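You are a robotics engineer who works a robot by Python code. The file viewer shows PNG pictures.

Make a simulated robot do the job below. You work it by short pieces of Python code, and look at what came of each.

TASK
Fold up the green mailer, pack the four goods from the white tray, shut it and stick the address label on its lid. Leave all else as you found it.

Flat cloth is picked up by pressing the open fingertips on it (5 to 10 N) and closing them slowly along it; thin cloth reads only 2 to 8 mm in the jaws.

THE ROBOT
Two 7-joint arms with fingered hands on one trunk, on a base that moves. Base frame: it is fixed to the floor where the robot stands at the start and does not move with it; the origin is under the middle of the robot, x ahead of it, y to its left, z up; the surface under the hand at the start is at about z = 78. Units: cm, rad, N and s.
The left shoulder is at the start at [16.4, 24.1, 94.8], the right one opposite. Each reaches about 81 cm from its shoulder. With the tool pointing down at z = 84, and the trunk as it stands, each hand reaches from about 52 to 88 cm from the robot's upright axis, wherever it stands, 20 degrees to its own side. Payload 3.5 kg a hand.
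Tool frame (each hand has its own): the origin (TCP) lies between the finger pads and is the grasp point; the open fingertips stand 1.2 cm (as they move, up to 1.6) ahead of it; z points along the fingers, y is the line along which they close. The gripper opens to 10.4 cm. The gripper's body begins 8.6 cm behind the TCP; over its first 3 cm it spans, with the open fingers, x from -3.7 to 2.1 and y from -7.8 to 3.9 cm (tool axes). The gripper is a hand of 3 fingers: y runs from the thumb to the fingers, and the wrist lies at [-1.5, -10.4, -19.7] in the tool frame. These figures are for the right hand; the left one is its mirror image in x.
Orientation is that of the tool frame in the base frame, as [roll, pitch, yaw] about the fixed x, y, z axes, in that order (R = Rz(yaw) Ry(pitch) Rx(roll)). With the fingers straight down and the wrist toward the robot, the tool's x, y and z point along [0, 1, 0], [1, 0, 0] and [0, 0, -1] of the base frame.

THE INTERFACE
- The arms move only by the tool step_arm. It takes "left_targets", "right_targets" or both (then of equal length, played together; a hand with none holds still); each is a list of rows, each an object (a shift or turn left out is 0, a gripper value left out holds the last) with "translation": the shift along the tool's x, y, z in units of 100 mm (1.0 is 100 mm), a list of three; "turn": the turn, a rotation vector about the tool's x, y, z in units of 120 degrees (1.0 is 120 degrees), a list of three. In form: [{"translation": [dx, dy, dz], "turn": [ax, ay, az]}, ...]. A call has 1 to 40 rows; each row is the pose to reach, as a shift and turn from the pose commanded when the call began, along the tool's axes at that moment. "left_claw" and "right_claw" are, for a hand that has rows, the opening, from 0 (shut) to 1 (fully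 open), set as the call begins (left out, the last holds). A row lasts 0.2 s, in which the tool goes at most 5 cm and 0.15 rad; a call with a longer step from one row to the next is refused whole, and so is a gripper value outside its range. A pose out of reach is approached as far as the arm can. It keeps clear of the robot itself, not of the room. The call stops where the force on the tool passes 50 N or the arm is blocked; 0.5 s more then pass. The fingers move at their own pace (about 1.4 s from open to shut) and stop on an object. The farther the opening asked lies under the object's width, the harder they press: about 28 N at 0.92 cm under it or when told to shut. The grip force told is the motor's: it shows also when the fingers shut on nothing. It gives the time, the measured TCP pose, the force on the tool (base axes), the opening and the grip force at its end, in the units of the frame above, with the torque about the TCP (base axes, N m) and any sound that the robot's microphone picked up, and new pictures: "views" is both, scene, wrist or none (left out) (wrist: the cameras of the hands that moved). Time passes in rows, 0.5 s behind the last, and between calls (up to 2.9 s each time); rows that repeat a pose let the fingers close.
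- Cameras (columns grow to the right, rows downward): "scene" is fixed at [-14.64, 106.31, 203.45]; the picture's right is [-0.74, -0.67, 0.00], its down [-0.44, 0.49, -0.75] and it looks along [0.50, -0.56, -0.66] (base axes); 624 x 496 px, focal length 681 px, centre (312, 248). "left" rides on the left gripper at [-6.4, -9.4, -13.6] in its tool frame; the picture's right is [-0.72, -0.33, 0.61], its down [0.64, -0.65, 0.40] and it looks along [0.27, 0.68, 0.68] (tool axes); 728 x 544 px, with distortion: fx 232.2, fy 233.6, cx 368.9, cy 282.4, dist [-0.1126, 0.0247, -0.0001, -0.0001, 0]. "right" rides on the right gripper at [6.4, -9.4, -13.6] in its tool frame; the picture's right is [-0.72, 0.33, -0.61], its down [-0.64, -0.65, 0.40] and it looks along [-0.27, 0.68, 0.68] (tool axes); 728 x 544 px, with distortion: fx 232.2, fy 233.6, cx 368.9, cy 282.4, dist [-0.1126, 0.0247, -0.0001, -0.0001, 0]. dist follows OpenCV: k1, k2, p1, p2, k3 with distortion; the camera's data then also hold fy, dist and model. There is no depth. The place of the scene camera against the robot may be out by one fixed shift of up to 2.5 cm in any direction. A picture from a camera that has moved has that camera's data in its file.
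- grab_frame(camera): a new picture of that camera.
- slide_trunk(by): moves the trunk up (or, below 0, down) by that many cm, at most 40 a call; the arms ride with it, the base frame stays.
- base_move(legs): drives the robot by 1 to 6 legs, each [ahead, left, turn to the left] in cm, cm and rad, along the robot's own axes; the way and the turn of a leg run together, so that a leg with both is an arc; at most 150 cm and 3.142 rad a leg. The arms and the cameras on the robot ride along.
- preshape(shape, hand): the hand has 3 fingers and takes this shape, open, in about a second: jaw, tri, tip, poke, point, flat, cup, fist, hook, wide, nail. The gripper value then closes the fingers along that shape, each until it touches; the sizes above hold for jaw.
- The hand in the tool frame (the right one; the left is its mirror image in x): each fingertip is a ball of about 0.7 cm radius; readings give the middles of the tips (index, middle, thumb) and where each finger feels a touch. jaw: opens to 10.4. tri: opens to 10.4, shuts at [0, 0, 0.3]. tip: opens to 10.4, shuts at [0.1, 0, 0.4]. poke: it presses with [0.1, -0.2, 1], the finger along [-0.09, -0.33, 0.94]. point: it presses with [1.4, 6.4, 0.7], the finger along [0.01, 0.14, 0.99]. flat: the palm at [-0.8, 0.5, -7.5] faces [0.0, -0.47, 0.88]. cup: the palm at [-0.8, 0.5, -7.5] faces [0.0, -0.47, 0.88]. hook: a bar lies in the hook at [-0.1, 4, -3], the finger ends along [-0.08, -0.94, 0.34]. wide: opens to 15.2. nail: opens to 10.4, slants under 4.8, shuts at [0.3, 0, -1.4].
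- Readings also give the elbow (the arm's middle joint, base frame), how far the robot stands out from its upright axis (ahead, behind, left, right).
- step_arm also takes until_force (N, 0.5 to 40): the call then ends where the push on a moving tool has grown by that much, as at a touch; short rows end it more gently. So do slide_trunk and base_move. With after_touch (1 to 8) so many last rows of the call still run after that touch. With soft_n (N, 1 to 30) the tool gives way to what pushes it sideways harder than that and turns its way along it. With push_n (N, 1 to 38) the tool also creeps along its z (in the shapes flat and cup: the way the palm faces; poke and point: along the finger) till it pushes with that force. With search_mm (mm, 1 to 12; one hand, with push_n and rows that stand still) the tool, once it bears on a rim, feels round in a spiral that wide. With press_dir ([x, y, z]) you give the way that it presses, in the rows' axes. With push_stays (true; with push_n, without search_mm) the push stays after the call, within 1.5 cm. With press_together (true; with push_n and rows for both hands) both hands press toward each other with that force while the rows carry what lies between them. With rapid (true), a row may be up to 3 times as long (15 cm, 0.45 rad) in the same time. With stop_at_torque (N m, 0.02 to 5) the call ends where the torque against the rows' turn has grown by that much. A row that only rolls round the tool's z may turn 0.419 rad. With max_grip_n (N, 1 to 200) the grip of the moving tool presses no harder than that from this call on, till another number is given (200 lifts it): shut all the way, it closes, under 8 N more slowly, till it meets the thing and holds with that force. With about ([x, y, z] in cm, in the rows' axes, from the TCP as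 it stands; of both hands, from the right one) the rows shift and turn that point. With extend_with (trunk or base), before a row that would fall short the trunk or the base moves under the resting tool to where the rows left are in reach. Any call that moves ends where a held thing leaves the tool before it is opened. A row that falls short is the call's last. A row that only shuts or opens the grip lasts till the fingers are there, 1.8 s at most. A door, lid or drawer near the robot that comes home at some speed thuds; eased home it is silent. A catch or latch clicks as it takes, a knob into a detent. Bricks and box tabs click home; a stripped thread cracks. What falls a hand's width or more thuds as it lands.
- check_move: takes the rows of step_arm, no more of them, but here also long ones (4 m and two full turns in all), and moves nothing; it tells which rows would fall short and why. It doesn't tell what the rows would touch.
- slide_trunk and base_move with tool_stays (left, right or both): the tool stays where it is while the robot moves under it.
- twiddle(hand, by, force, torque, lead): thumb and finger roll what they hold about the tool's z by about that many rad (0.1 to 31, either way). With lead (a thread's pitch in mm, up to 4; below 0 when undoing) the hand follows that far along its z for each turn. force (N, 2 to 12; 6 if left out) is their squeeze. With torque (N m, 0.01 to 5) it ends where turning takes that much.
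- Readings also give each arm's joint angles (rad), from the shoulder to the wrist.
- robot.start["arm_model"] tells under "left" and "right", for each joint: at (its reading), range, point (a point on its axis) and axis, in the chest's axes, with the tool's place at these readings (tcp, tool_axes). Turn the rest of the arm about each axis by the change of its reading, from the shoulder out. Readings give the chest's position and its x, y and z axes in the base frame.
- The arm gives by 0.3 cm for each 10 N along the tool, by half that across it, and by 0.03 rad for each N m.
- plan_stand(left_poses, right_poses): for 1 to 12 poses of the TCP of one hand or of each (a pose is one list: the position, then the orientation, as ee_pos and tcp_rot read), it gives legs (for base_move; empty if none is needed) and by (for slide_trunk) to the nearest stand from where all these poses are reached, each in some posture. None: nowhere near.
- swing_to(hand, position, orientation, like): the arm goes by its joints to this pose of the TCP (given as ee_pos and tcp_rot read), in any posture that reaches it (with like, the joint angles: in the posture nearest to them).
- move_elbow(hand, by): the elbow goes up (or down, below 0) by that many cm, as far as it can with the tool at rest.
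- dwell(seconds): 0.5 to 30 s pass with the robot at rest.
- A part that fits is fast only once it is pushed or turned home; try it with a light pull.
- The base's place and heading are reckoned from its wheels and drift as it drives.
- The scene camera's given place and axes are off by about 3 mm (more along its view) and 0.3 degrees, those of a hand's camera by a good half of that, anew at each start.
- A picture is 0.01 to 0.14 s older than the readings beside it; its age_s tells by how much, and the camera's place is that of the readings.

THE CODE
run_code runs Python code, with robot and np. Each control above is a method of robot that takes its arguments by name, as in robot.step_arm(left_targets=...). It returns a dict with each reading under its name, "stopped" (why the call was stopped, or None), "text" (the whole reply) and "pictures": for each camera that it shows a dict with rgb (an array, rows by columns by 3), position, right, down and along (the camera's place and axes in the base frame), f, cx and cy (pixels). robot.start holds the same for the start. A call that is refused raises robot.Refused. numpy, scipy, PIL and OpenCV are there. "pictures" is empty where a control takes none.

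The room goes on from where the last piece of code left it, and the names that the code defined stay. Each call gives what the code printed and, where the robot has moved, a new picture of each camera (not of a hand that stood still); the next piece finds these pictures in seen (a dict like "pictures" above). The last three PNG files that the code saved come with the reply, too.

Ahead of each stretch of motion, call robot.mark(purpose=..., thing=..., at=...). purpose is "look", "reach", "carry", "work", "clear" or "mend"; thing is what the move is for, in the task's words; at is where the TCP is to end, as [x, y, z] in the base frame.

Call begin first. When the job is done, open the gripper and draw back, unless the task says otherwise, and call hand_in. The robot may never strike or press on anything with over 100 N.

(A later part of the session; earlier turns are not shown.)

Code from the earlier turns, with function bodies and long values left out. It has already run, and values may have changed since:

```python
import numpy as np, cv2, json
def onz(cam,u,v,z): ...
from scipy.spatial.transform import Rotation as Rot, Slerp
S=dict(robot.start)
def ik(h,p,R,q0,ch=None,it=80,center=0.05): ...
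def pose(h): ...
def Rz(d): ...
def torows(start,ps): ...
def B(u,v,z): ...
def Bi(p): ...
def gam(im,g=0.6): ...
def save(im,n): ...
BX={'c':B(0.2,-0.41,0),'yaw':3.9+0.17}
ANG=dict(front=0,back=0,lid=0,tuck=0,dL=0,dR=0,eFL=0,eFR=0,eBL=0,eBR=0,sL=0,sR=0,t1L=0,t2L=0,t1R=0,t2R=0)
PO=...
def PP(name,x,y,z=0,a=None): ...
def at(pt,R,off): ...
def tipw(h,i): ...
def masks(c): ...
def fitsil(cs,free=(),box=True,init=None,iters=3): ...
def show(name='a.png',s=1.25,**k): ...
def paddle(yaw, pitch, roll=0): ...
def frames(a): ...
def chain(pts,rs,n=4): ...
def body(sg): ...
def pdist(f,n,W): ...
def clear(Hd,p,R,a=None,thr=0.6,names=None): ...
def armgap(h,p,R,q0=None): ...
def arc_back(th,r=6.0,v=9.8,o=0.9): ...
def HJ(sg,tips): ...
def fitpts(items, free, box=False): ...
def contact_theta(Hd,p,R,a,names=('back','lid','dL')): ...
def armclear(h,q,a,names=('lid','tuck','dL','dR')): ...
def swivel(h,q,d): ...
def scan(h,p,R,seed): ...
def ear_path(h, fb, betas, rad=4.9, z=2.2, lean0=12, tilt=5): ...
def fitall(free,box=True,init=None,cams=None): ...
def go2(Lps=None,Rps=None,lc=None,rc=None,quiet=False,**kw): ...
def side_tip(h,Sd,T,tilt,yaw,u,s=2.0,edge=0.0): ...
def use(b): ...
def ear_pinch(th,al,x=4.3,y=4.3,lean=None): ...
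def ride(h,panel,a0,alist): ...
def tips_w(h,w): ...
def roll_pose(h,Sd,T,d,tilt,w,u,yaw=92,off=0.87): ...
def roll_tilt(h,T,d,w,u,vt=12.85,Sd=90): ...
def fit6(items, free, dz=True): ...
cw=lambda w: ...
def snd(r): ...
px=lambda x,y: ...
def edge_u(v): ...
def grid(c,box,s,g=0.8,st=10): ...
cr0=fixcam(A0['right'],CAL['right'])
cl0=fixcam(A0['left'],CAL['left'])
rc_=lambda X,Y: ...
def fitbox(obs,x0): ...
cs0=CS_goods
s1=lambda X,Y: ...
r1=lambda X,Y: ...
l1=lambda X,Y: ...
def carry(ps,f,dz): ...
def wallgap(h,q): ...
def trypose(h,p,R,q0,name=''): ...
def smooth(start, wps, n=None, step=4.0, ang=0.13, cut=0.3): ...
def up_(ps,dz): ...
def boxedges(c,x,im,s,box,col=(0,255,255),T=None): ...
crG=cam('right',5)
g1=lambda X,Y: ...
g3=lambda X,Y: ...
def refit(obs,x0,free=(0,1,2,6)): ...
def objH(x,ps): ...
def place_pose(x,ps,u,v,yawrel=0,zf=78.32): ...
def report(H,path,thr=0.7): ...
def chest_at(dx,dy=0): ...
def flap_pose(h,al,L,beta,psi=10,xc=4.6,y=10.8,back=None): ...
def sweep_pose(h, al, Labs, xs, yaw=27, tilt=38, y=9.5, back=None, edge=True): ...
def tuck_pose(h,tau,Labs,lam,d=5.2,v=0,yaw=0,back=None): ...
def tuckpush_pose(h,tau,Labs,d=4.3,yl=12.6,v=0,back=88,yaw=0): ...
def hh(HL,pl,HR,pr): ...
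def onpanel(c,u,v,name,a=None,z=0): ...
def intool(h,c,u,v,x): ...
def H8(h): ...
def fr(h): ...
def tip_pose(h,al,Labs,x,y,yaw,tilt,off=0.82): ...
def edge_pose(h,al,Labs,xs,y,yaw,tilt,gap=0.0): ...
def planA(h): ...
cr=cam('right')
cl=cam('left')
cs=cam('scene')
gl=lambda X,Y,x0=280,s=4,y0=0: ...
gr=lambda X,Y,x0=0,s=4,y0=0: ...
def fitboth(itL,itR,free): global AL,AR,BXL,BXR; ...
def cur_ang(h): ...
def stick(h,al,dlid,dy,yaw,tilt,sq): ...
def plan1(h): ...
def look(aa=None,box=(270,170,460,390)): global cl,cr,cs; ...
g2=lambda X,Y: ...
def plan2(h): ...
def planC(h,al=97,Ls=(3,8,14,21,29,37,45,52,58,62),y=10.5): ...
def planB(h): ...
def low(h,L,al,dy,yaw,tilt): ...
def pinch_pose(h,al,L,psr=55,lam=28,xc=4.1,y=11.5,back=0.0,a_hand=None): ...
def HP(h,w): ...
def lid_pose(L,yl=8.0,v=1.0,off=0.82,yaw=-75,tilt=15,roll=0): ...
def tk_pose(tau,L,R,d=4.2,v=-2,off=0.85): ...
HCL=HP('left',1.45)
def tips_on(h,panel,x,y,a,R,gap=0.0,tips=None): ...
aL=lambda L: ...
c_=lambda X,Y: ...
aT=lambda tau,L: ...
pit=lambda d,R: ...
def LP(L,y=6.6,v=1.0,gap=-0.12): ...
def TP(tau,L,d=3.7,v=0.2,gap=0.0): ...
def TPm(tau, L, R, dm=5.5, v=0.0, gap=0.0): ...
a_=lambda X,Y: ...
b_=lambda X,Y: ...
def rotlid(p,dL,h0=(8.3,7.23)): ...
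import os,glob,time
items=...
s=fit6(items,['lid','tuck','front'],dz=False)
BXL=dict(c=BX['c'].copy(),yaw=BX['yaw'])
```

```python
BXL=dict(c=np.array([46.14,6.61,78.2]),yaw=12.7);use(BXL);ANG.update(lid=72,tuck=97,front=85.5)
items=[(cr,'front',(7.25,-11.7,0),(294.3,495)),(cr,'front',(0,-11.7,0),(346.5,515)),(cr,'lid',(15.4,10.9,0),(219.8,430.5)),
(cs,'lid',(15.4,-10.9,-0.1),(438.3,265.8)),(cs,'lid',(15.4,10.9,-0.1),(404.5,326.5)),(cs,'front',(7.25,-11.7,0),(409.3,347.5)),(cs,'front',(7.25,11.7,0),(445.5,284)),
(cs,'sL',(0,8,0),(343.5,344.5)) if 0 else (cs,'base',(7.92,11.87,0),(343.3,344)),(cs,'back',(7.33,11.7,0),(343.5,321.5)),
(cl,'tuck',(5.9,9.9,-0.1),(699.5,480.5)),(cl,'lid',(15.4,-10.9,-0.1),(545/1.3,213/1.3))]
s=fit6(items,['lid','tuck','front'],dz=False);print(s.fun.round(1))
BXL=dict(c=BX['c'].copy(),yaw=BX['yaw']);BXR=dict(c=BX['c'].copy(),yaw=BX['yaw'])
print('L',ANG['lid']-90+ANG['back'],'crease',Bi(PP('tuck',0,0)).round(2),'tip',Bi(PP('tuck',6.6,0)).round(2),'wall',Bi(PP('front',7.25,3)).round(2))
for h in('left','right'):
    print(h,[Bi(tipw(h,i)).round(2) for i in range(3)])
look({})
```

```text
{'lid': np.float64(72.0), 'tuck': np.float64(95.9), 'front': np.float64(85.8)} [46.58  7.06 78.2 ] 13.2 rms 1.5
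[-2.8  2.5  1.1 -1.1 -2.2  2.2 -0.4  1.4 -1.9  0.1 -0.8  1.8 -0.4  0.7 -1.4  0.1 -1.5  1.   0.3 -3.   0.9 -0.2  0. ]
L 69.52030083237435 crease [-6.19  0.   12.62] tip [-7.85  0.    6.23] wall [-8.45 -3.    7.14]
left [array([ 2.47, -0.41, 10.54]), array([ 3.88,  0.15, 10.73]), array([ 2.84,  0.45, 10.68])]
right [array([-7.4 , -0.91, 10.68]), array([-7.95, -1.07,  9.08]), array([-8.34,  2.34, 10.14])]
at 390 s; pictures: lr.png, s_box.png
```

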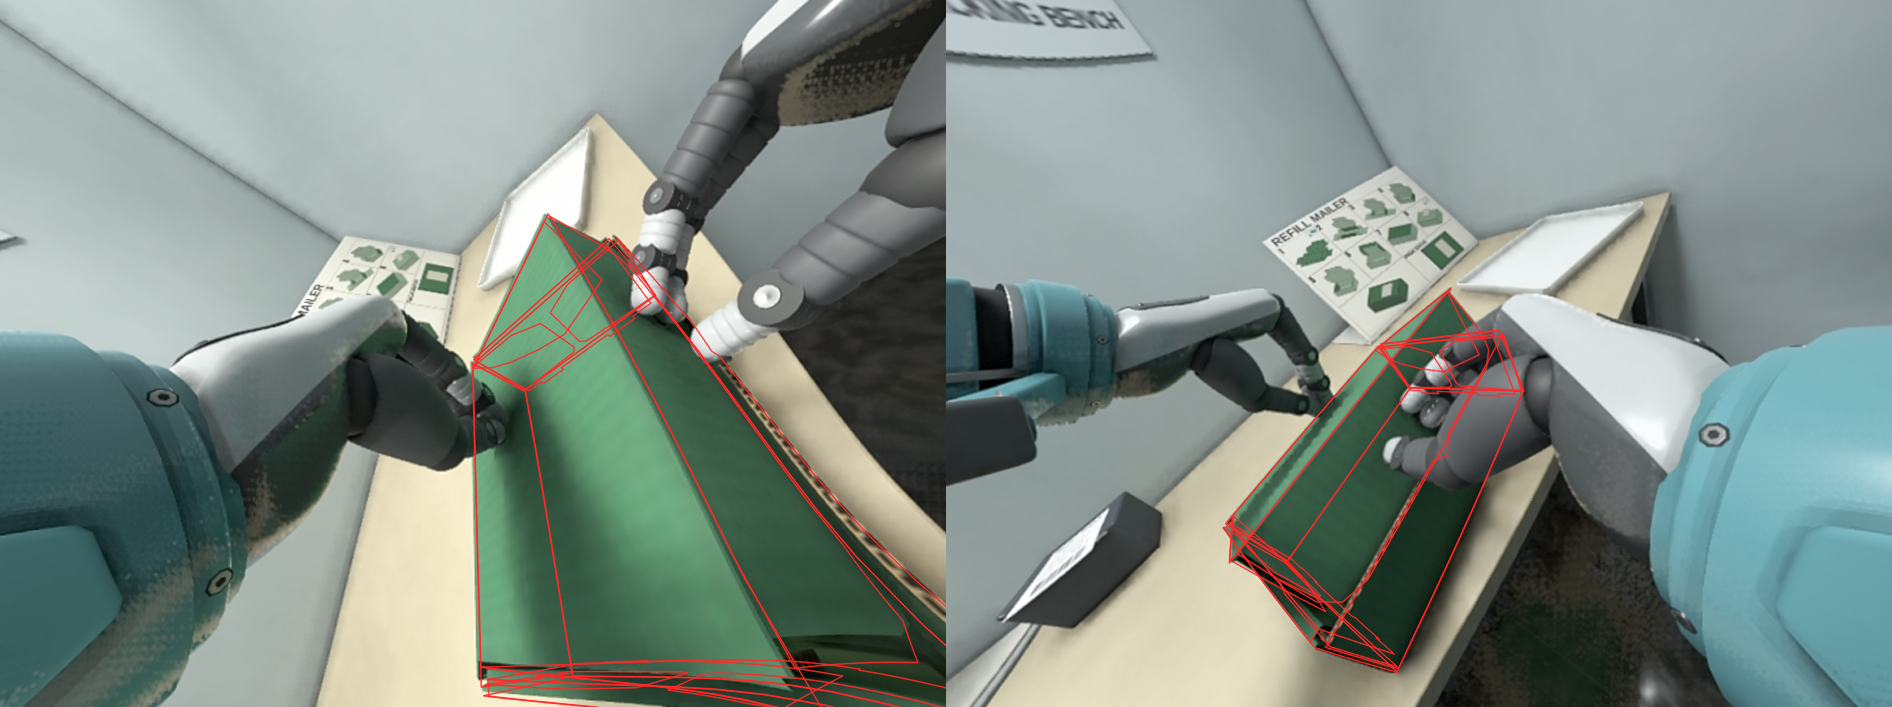

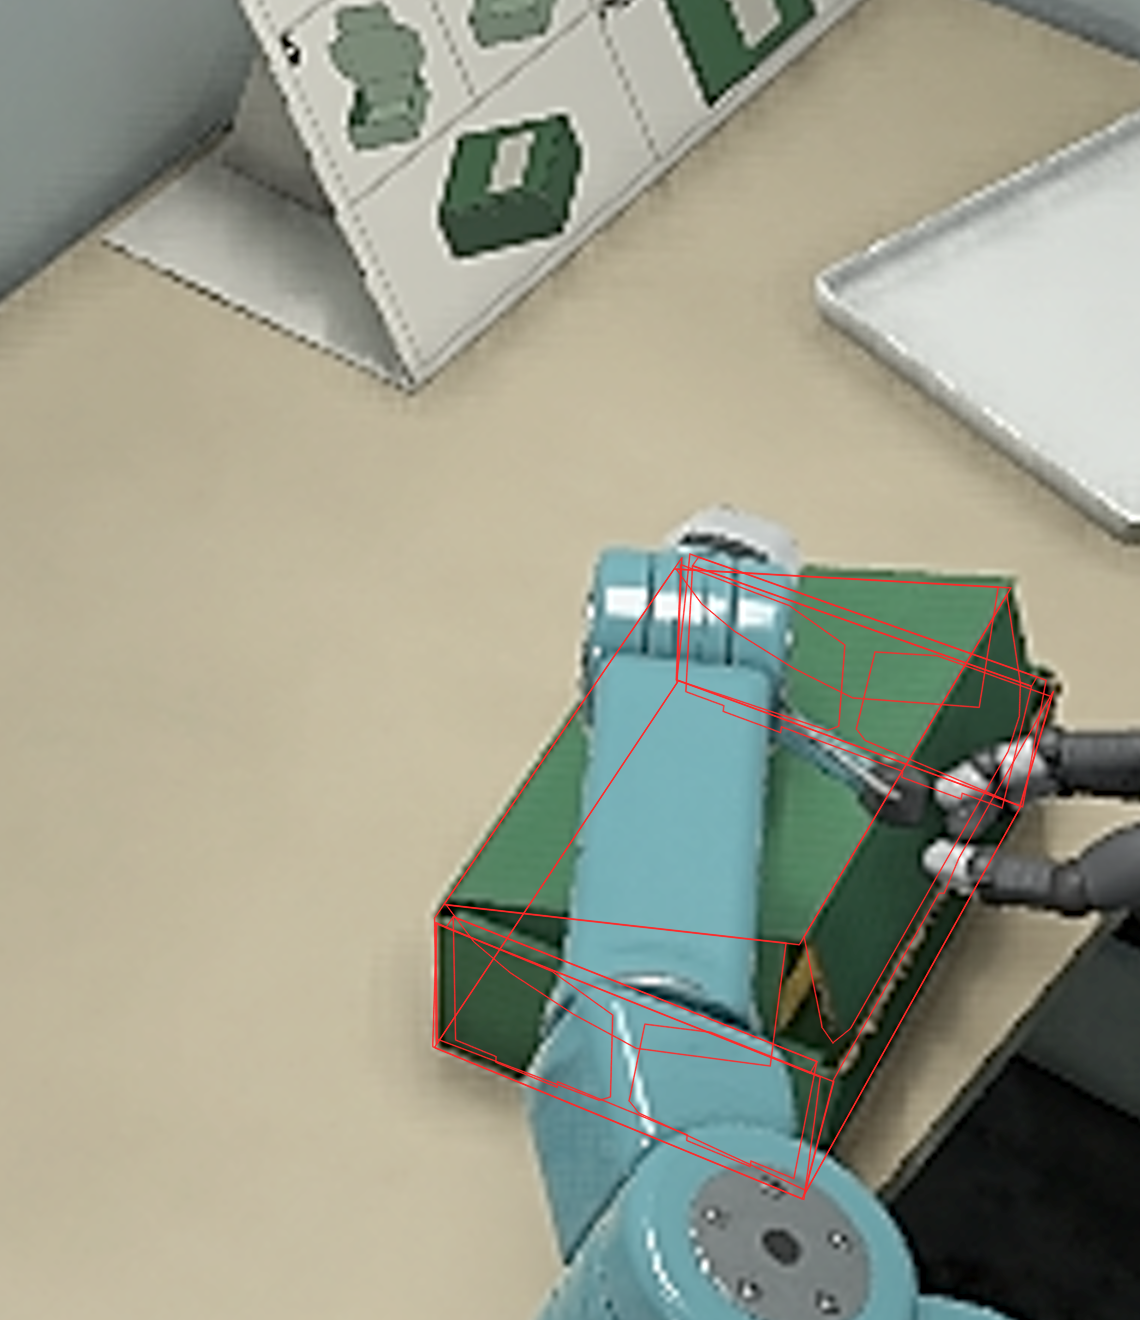

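```python
use(BXL)
pl,Rl=pose('left');pr,Rr=pose('right');ti=tipw('left',0);tm=np.array(S['right_fingertips'][1])
V=Rz(BX['yaw'])[:,1]
pitch=lambda d:Rot.from_rotvec(V*np.radians(d)).as_matrix()@Rr
def onlid(L,lev,v,R,gap=0.0):
    t=np.radians(90-L);o=0.85+gap
    return at(B(8.24-lev*np.cos(t)+o*np.sin(t),v,7.23+lev*np.sin(t)+o*np.cos(t)),R,tm)
wp=[at(B(-8.8,-1.05,9.7),pitch(1),tm),at(B(-8.5,-0.8,12.8),pitch(6),tm),at(B(-6.8,-0.4,14.9),pitch(10),tm),onlid(69.5,13.4,-0.2,pitch(14),1.0)]
Rps=smooth((pr,Rr),wp,n=8)+[onlid(L,13.4,-0.2,pitch(14)) for L in (70,73,76,79,82)]
Lps=[(pl+rotlid(ti,d)-ti,Rl) for d in (0.7,1.5,2.2,2.5)];Lps+=[Lps[-1]]*(len(Rps)-4)
H=HP('right',1.8)
for i,(p,R) in enumerate(Rps):
    L=[70,70.5,71,71,71,71,71,71,71,73,76,79,82][i]
    print(i,Bi(p+R@tm).round(1),clear(H,p,R,aT(96 if i==0 else 91,L),thr=0.4,names=['lid','tuck','front']),round(hh(HCL,Lps[i],H,(p,R)),1),ik('right',p,R,S['right_joint angles'],center=0)[0].round(2))
print(robot.check_move(left_targets=torows((pl,Rl),Lps),right_targets=torows((pr,Rr),Rps))['text'][:600])
```

```text
0 [-8.4 -1.   9.5] {} 8.6 [ 2.58  0.   -2.03  2.25 -2.19  1.84  0.68]
1 [-8.7 -1.  10.8] {} 8.3 [ 2.61  0.03 -1.99  2.25 -2.13  1.82  0.62]
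2 [-8.4 -0.8 12.3] {} 7.5 [ 2.64  0.07 -1.94  2.22 -2.08  1.78  0.53]
3 [-7.8 -0.6 13.6] {} 6.2 [ 2.67  0.09 -1.91  2.17 -2.02  1.74  0.43]
4 [-6.6 -0.4 14.4] {} 5.2 [ 2.68  0.1  -1.9   2.1  -1.99  1.7   0.34]
5 [-5.2 -0.3 14.3] {} 3.8 [ 2.67  0.1  -1.9   2.03 -1.98  1.66  0.27]
6 [-4.1 -0.2 13.8] {} 3.0 [ 2.66  0.09 -1.92  1.98 -1.97  1.63  0.23]
7 [-3.7 -0.2 13.7] {} 2.7 [ 2.65  0.09 -1.92  1.96 -1.97  1.62  0.21]
8 [-4.1 -0.2 12.6] {'middle/lid': 0.2} 3.2 [ 2.64  0.08 -1.93  1.98 -1.98  1.62  0.25]
9 [-4.3 -0.2 12. ] {'middle/lid': 0.0} 3.6 [ 2.63  0.08 -1.94  2.   -1.99  1.63  0.27]
10 [-4.6 -0.2 11.3] {'middle/lid': 0.0} 4.0 [ 2.62  0.07 -1.94  2.01 -2.    1.63  0.29]
11 [-4.8 -0.2 10.6] {'middle/lid': 0.0} 3.7 [ 2.61  0.07 -1.95  2.02 -2.01  1.64  0.31]
12 [-4.9 -0.2  9.9] {'middle/lid': 0.0} 3.5 [ 2.6   0.06 -1.96  2.03 -2.02  1.64  0.33]
every row is in reach
left fingertips at the last pose, as now bent (base frame): [[48.9, 7.1, 88.4], [50.3, 8.0, 88.7], [49.1, 8.0, 88.5]]
right fingertips at the last pose, as now bent (base frame): [[42.8, 6.1, 89.6], [42.0, 5.8, 88.1], [41.0, 9.0, 89.3]]
at 390 s; pictures: scene
```

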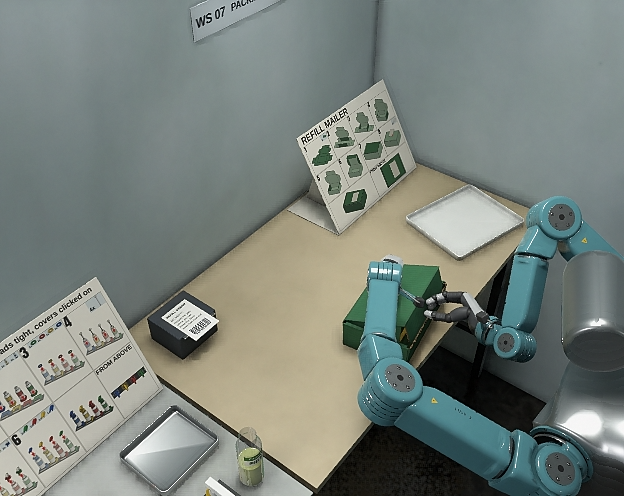

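```python
robot.mark(purpose='reach',thing='mailer lid',at=Rps[7][0].tolist())
r=go2(Lps[:8],Rps[:8])
look(aT(91,71))
```

```text
t 392.1 stopped: None
  left [49.29, 7.79, 89.1] rot [2.922, -0.14, 0.477] F [2.0, 0.8, 4.5] T [-0.03, -0.03, 0.03] op 0.0 grip 11.4 elb [24.51, 42.08, 105.83]
     tips [[-0.5, 0.28, 0.41], [1.02, 0.08, 0.39], [0.09, -0.43, 0.2]] q [2.354, 0.438, -1.801, 1.464, 1.902, -0.675, -0.162]
  right [42.62, 7.76, 93.0] rot [-3.054, -0.976, 0.351] F [-0.7, -0.1, -0.4] T [0.01, -0.04, 0.04] op 1.91 grip 0.2 elb [21.67, -16.2, 113.45]
     tips [[0.61, 1.52, 0.35], [-1.03, 1.55, 0.46], [0.0, -1.72, 0.34]] q [2.623, 0.089, -1.894, 1.955, -1.988, 1.651, 0.192]
   left joints allow a turn about the tool's z of : [1.047, -0.698]
   right joints allow a turn about the tool's z of : [4.363, -1.222]
at 392 s; pictures: scene, right, lr.png, s_box.png
```

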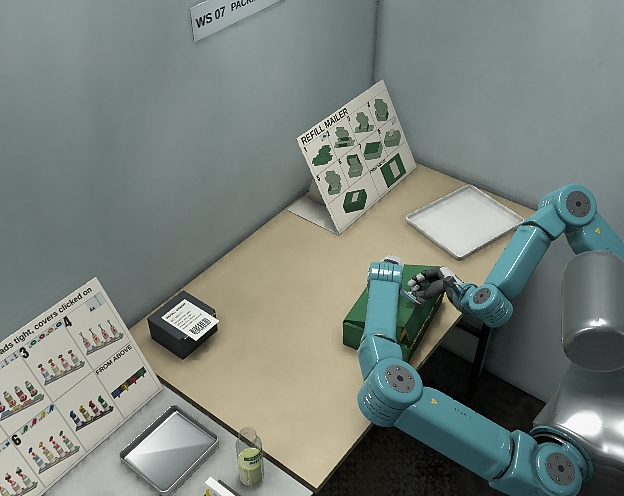

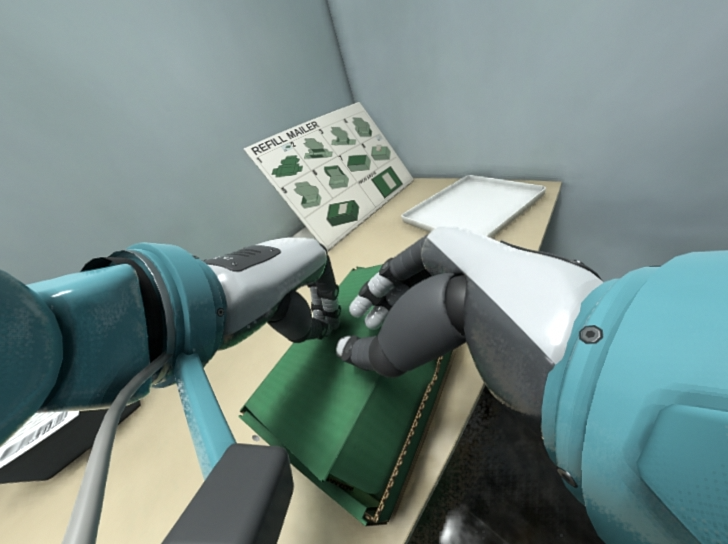

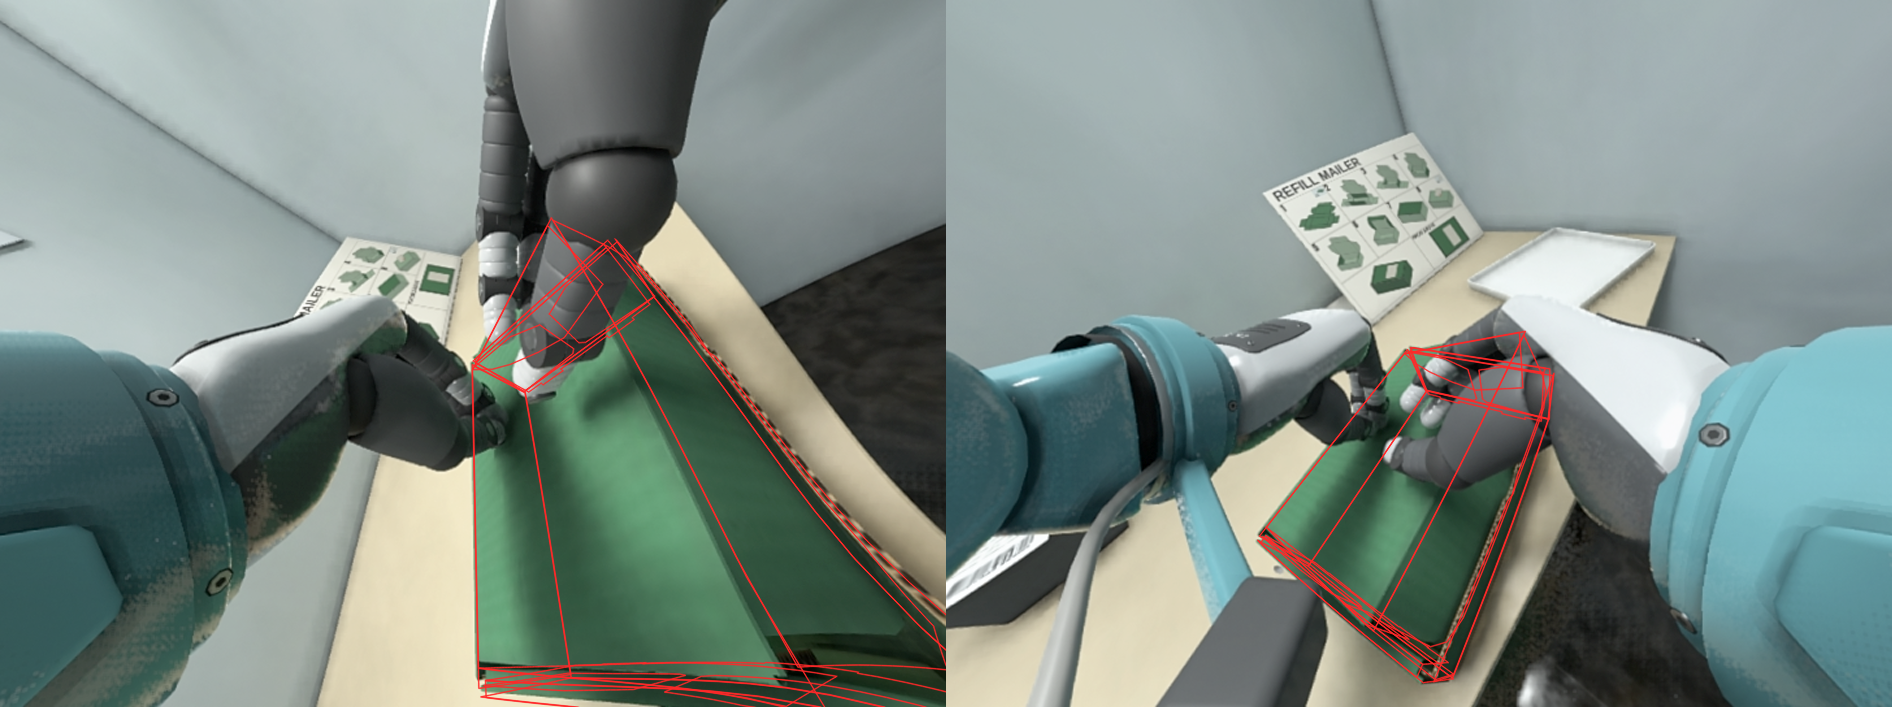

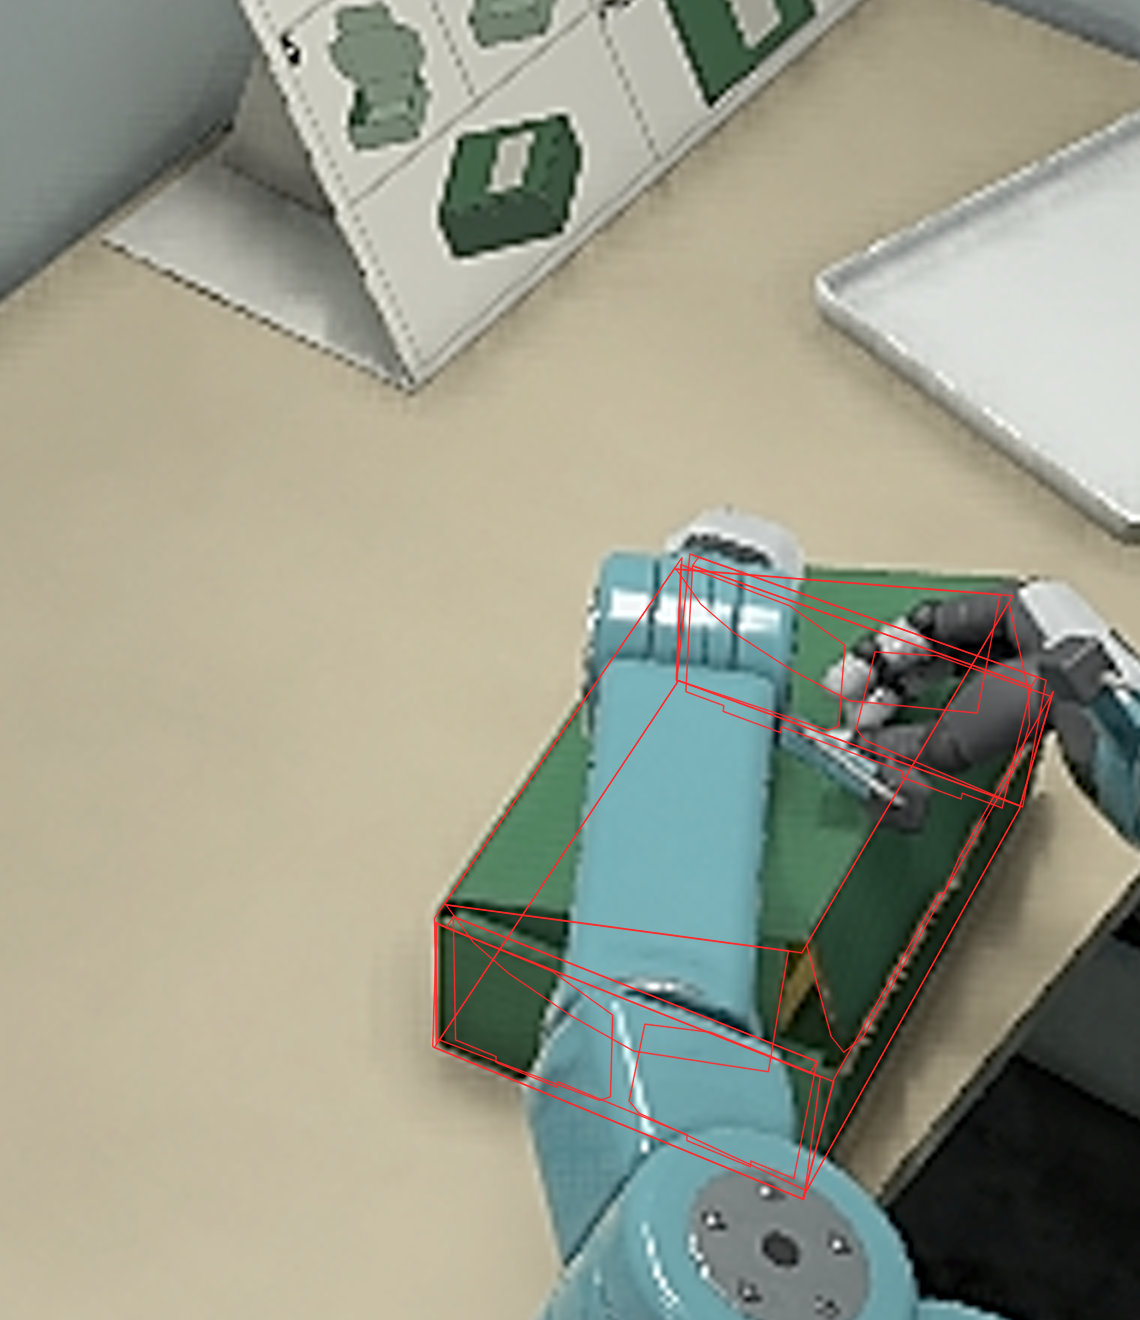

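```python
use(BXL);print(list(H.keys()),list(HCL.keys()))
tm=np.array(S['right_fingertips'][1]);Rp=pose('right')[1]
Rps=[onlid(L,13.3,-0.2,Rp) for L in (67.5,70,72.5,75,77.5,80,82.5,85,87,89,90.5,92,93.2,94.4)]
print([round(hh(HCL,pose('left'),H,q),1) for q in Rps],cr['position'].round(1),cl['position'].round(1))
print(clear(H,*Rps[-3],aT(90,92),thr=0.8,names=['lid','front']))
assert min(hh(HCL,pose('left'),H,q) for q in Rps)>1.2
robot.mark(purpose='work',thing='mailer lid',at=Rps[-3][0].tolist())
r=go2(None,Rps,until_force=10)
print(Bi(tipw('right',1)).round(2))
look(aT(90,90))
```

```text
['palm', 'wrist', 'cam', 'index', 'middle', 'thumb'] ['palm', 'wrist', 'cam', 'index', 'middle', 'thumb']
[np.float64(3.0), np.float64(3.4), np.float64(3.7), np.float64(4.0), np.float64(3.8), np.float64(3.6), np.float64(3.4), np.float64(3.3), np.float64(3.2), np.float64(3.1), np.float64(3.0), np.float64(2.9), np.float64(2.9), np.float64(2.9)] [ 31.9  12.7 106.1] [36.5 14.8 99. ]
{'middle/lid': 0.0}
t 396.0 stopped: stopped in row 14 (right hand): the force on the tool changed by as much as was asked; the commanded pose now lies on the row's line, as far along as the tool got
  right [41.27, 7.07, 87.2] rot [-3.071, -0.987, 0.364] F [1.1, 0.7, 4.8] T [-0.03, -0.1, 0.01] op 1.83 grip 0.1 elb [23.36, -15.12, 111.0]
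     tips [[0.61, 1.52, 0.35], [-1.03, 1.55, 0.46], [0.0, -1.72, 0.34]] q [2.538, 0.047, -1.99, 2.051, -2.084, 1.674, 0.374]
   right_touch : [None, [-1.5, 1.42, 1.13], None]
   right joints allow a turn about the tool's z of : [4.363, -1.222]
   stopped in row 14 (right hand) : the force on the tool changed by as much as was asked; the commanded pose now lies on the row's line, as far along as the tool got
[-5.06 -0.29  7.83]
at 396 s; pictures: scene, right, lr.png, s_box.png
```

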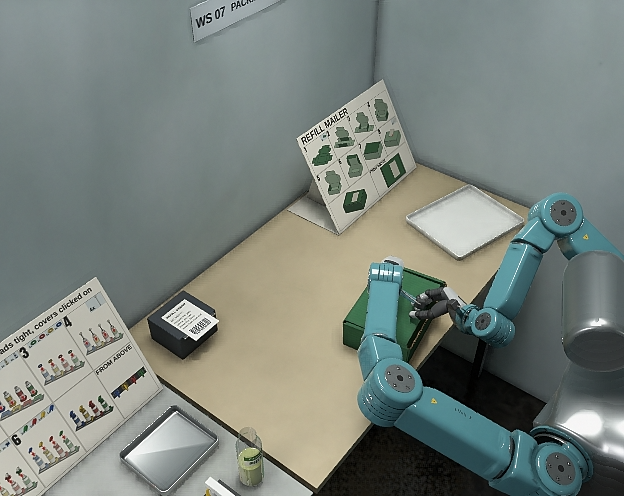

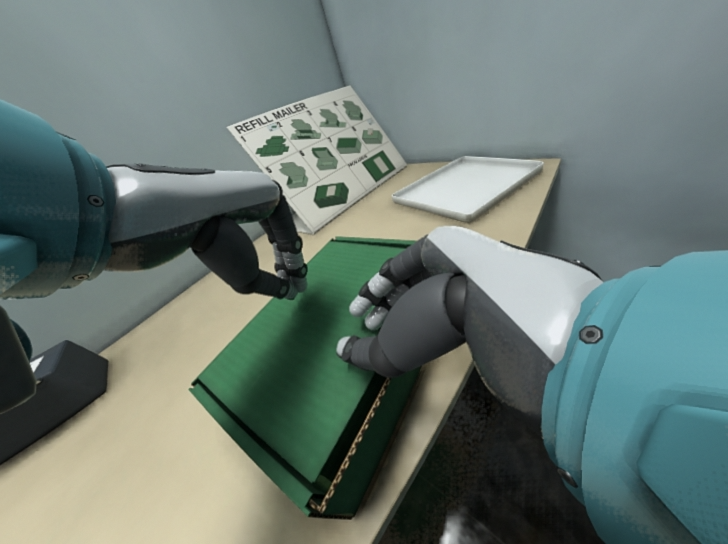

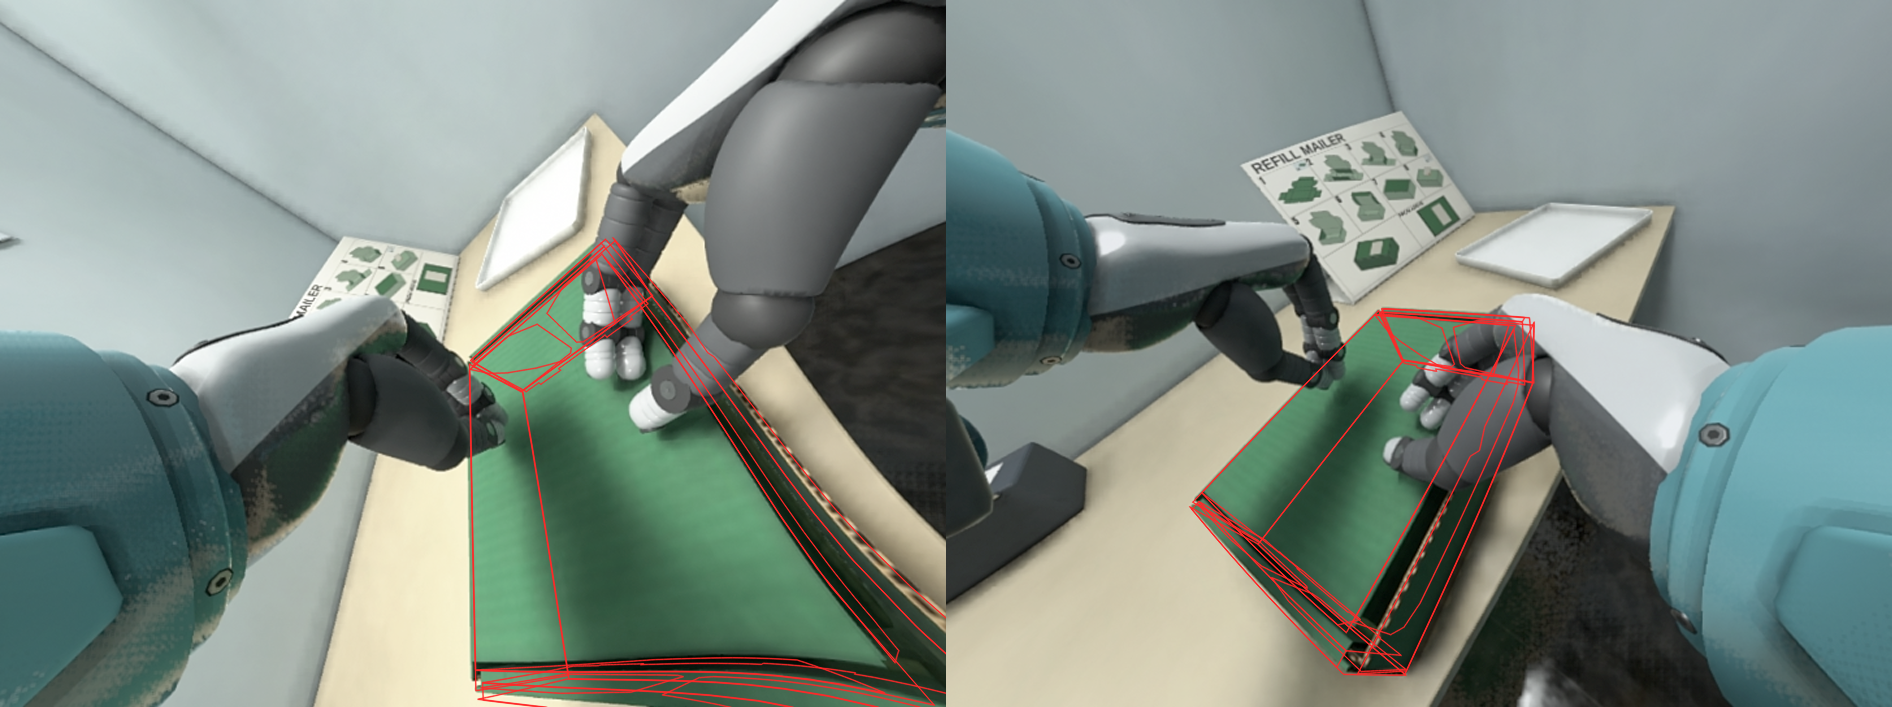

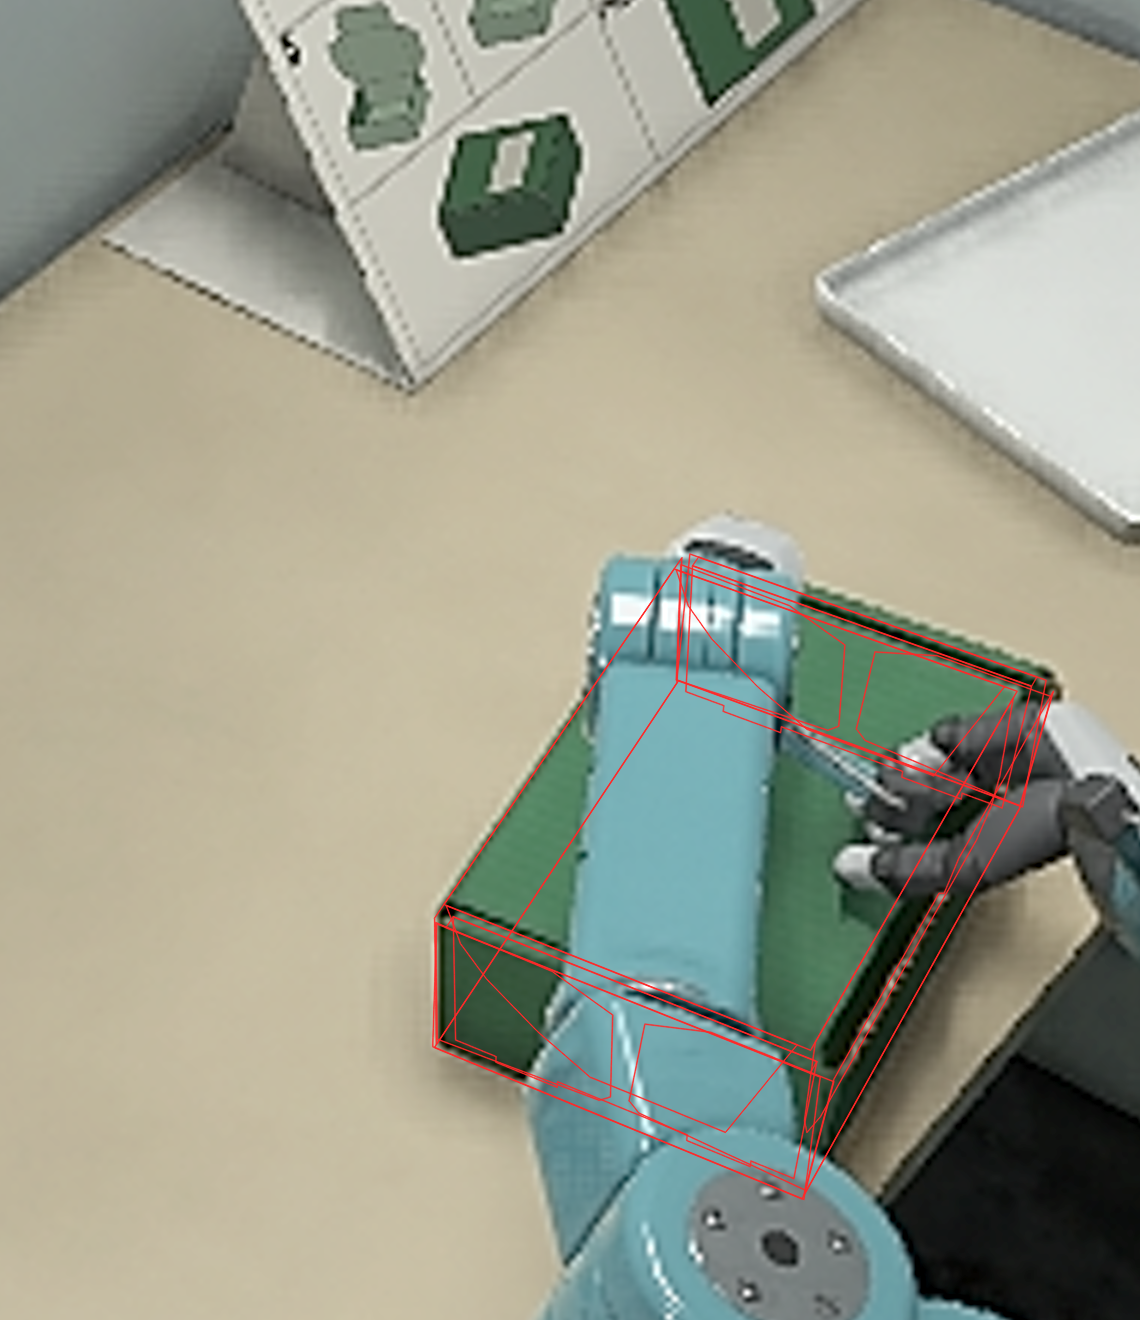

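```python
pr=pose('right')
Rps=[up_(pr,z) for z in (0.4,1.2,2.2,3.0)]
robot.mark(purpose='clear',thing='mailer lid',at=Rps[-1][0].tolist())
r=go2(None,Rps)
look(aT(90,90))
save(grid(cr,(170,230,470,544),4,g=0.6),'a.png')
```

```text
t 397.2 stopped: None
  right [41.36, 7.11, 90.15] rot [-3.051, -0.975, 0.349] F [-0.2, -0.5, 0.1] T [0.01, -0.01, 0.01] op 1.85 grip 0.0 elb [22.61, -16.24, 112.44]
     tips [[0.61, 1.52, 0.35], [-1.03, 1.55, 0.46], [0.0, -1.72, 0.34]] q [2.588, 0.084, -1.93, 2.037, -2.025, 1.669, 0.295]
   right joints allow a turn about the tool's z of : [4.363, -1.222]
at 397 s; pictures: scene, right, lr.png, s_box.png, a.png
```

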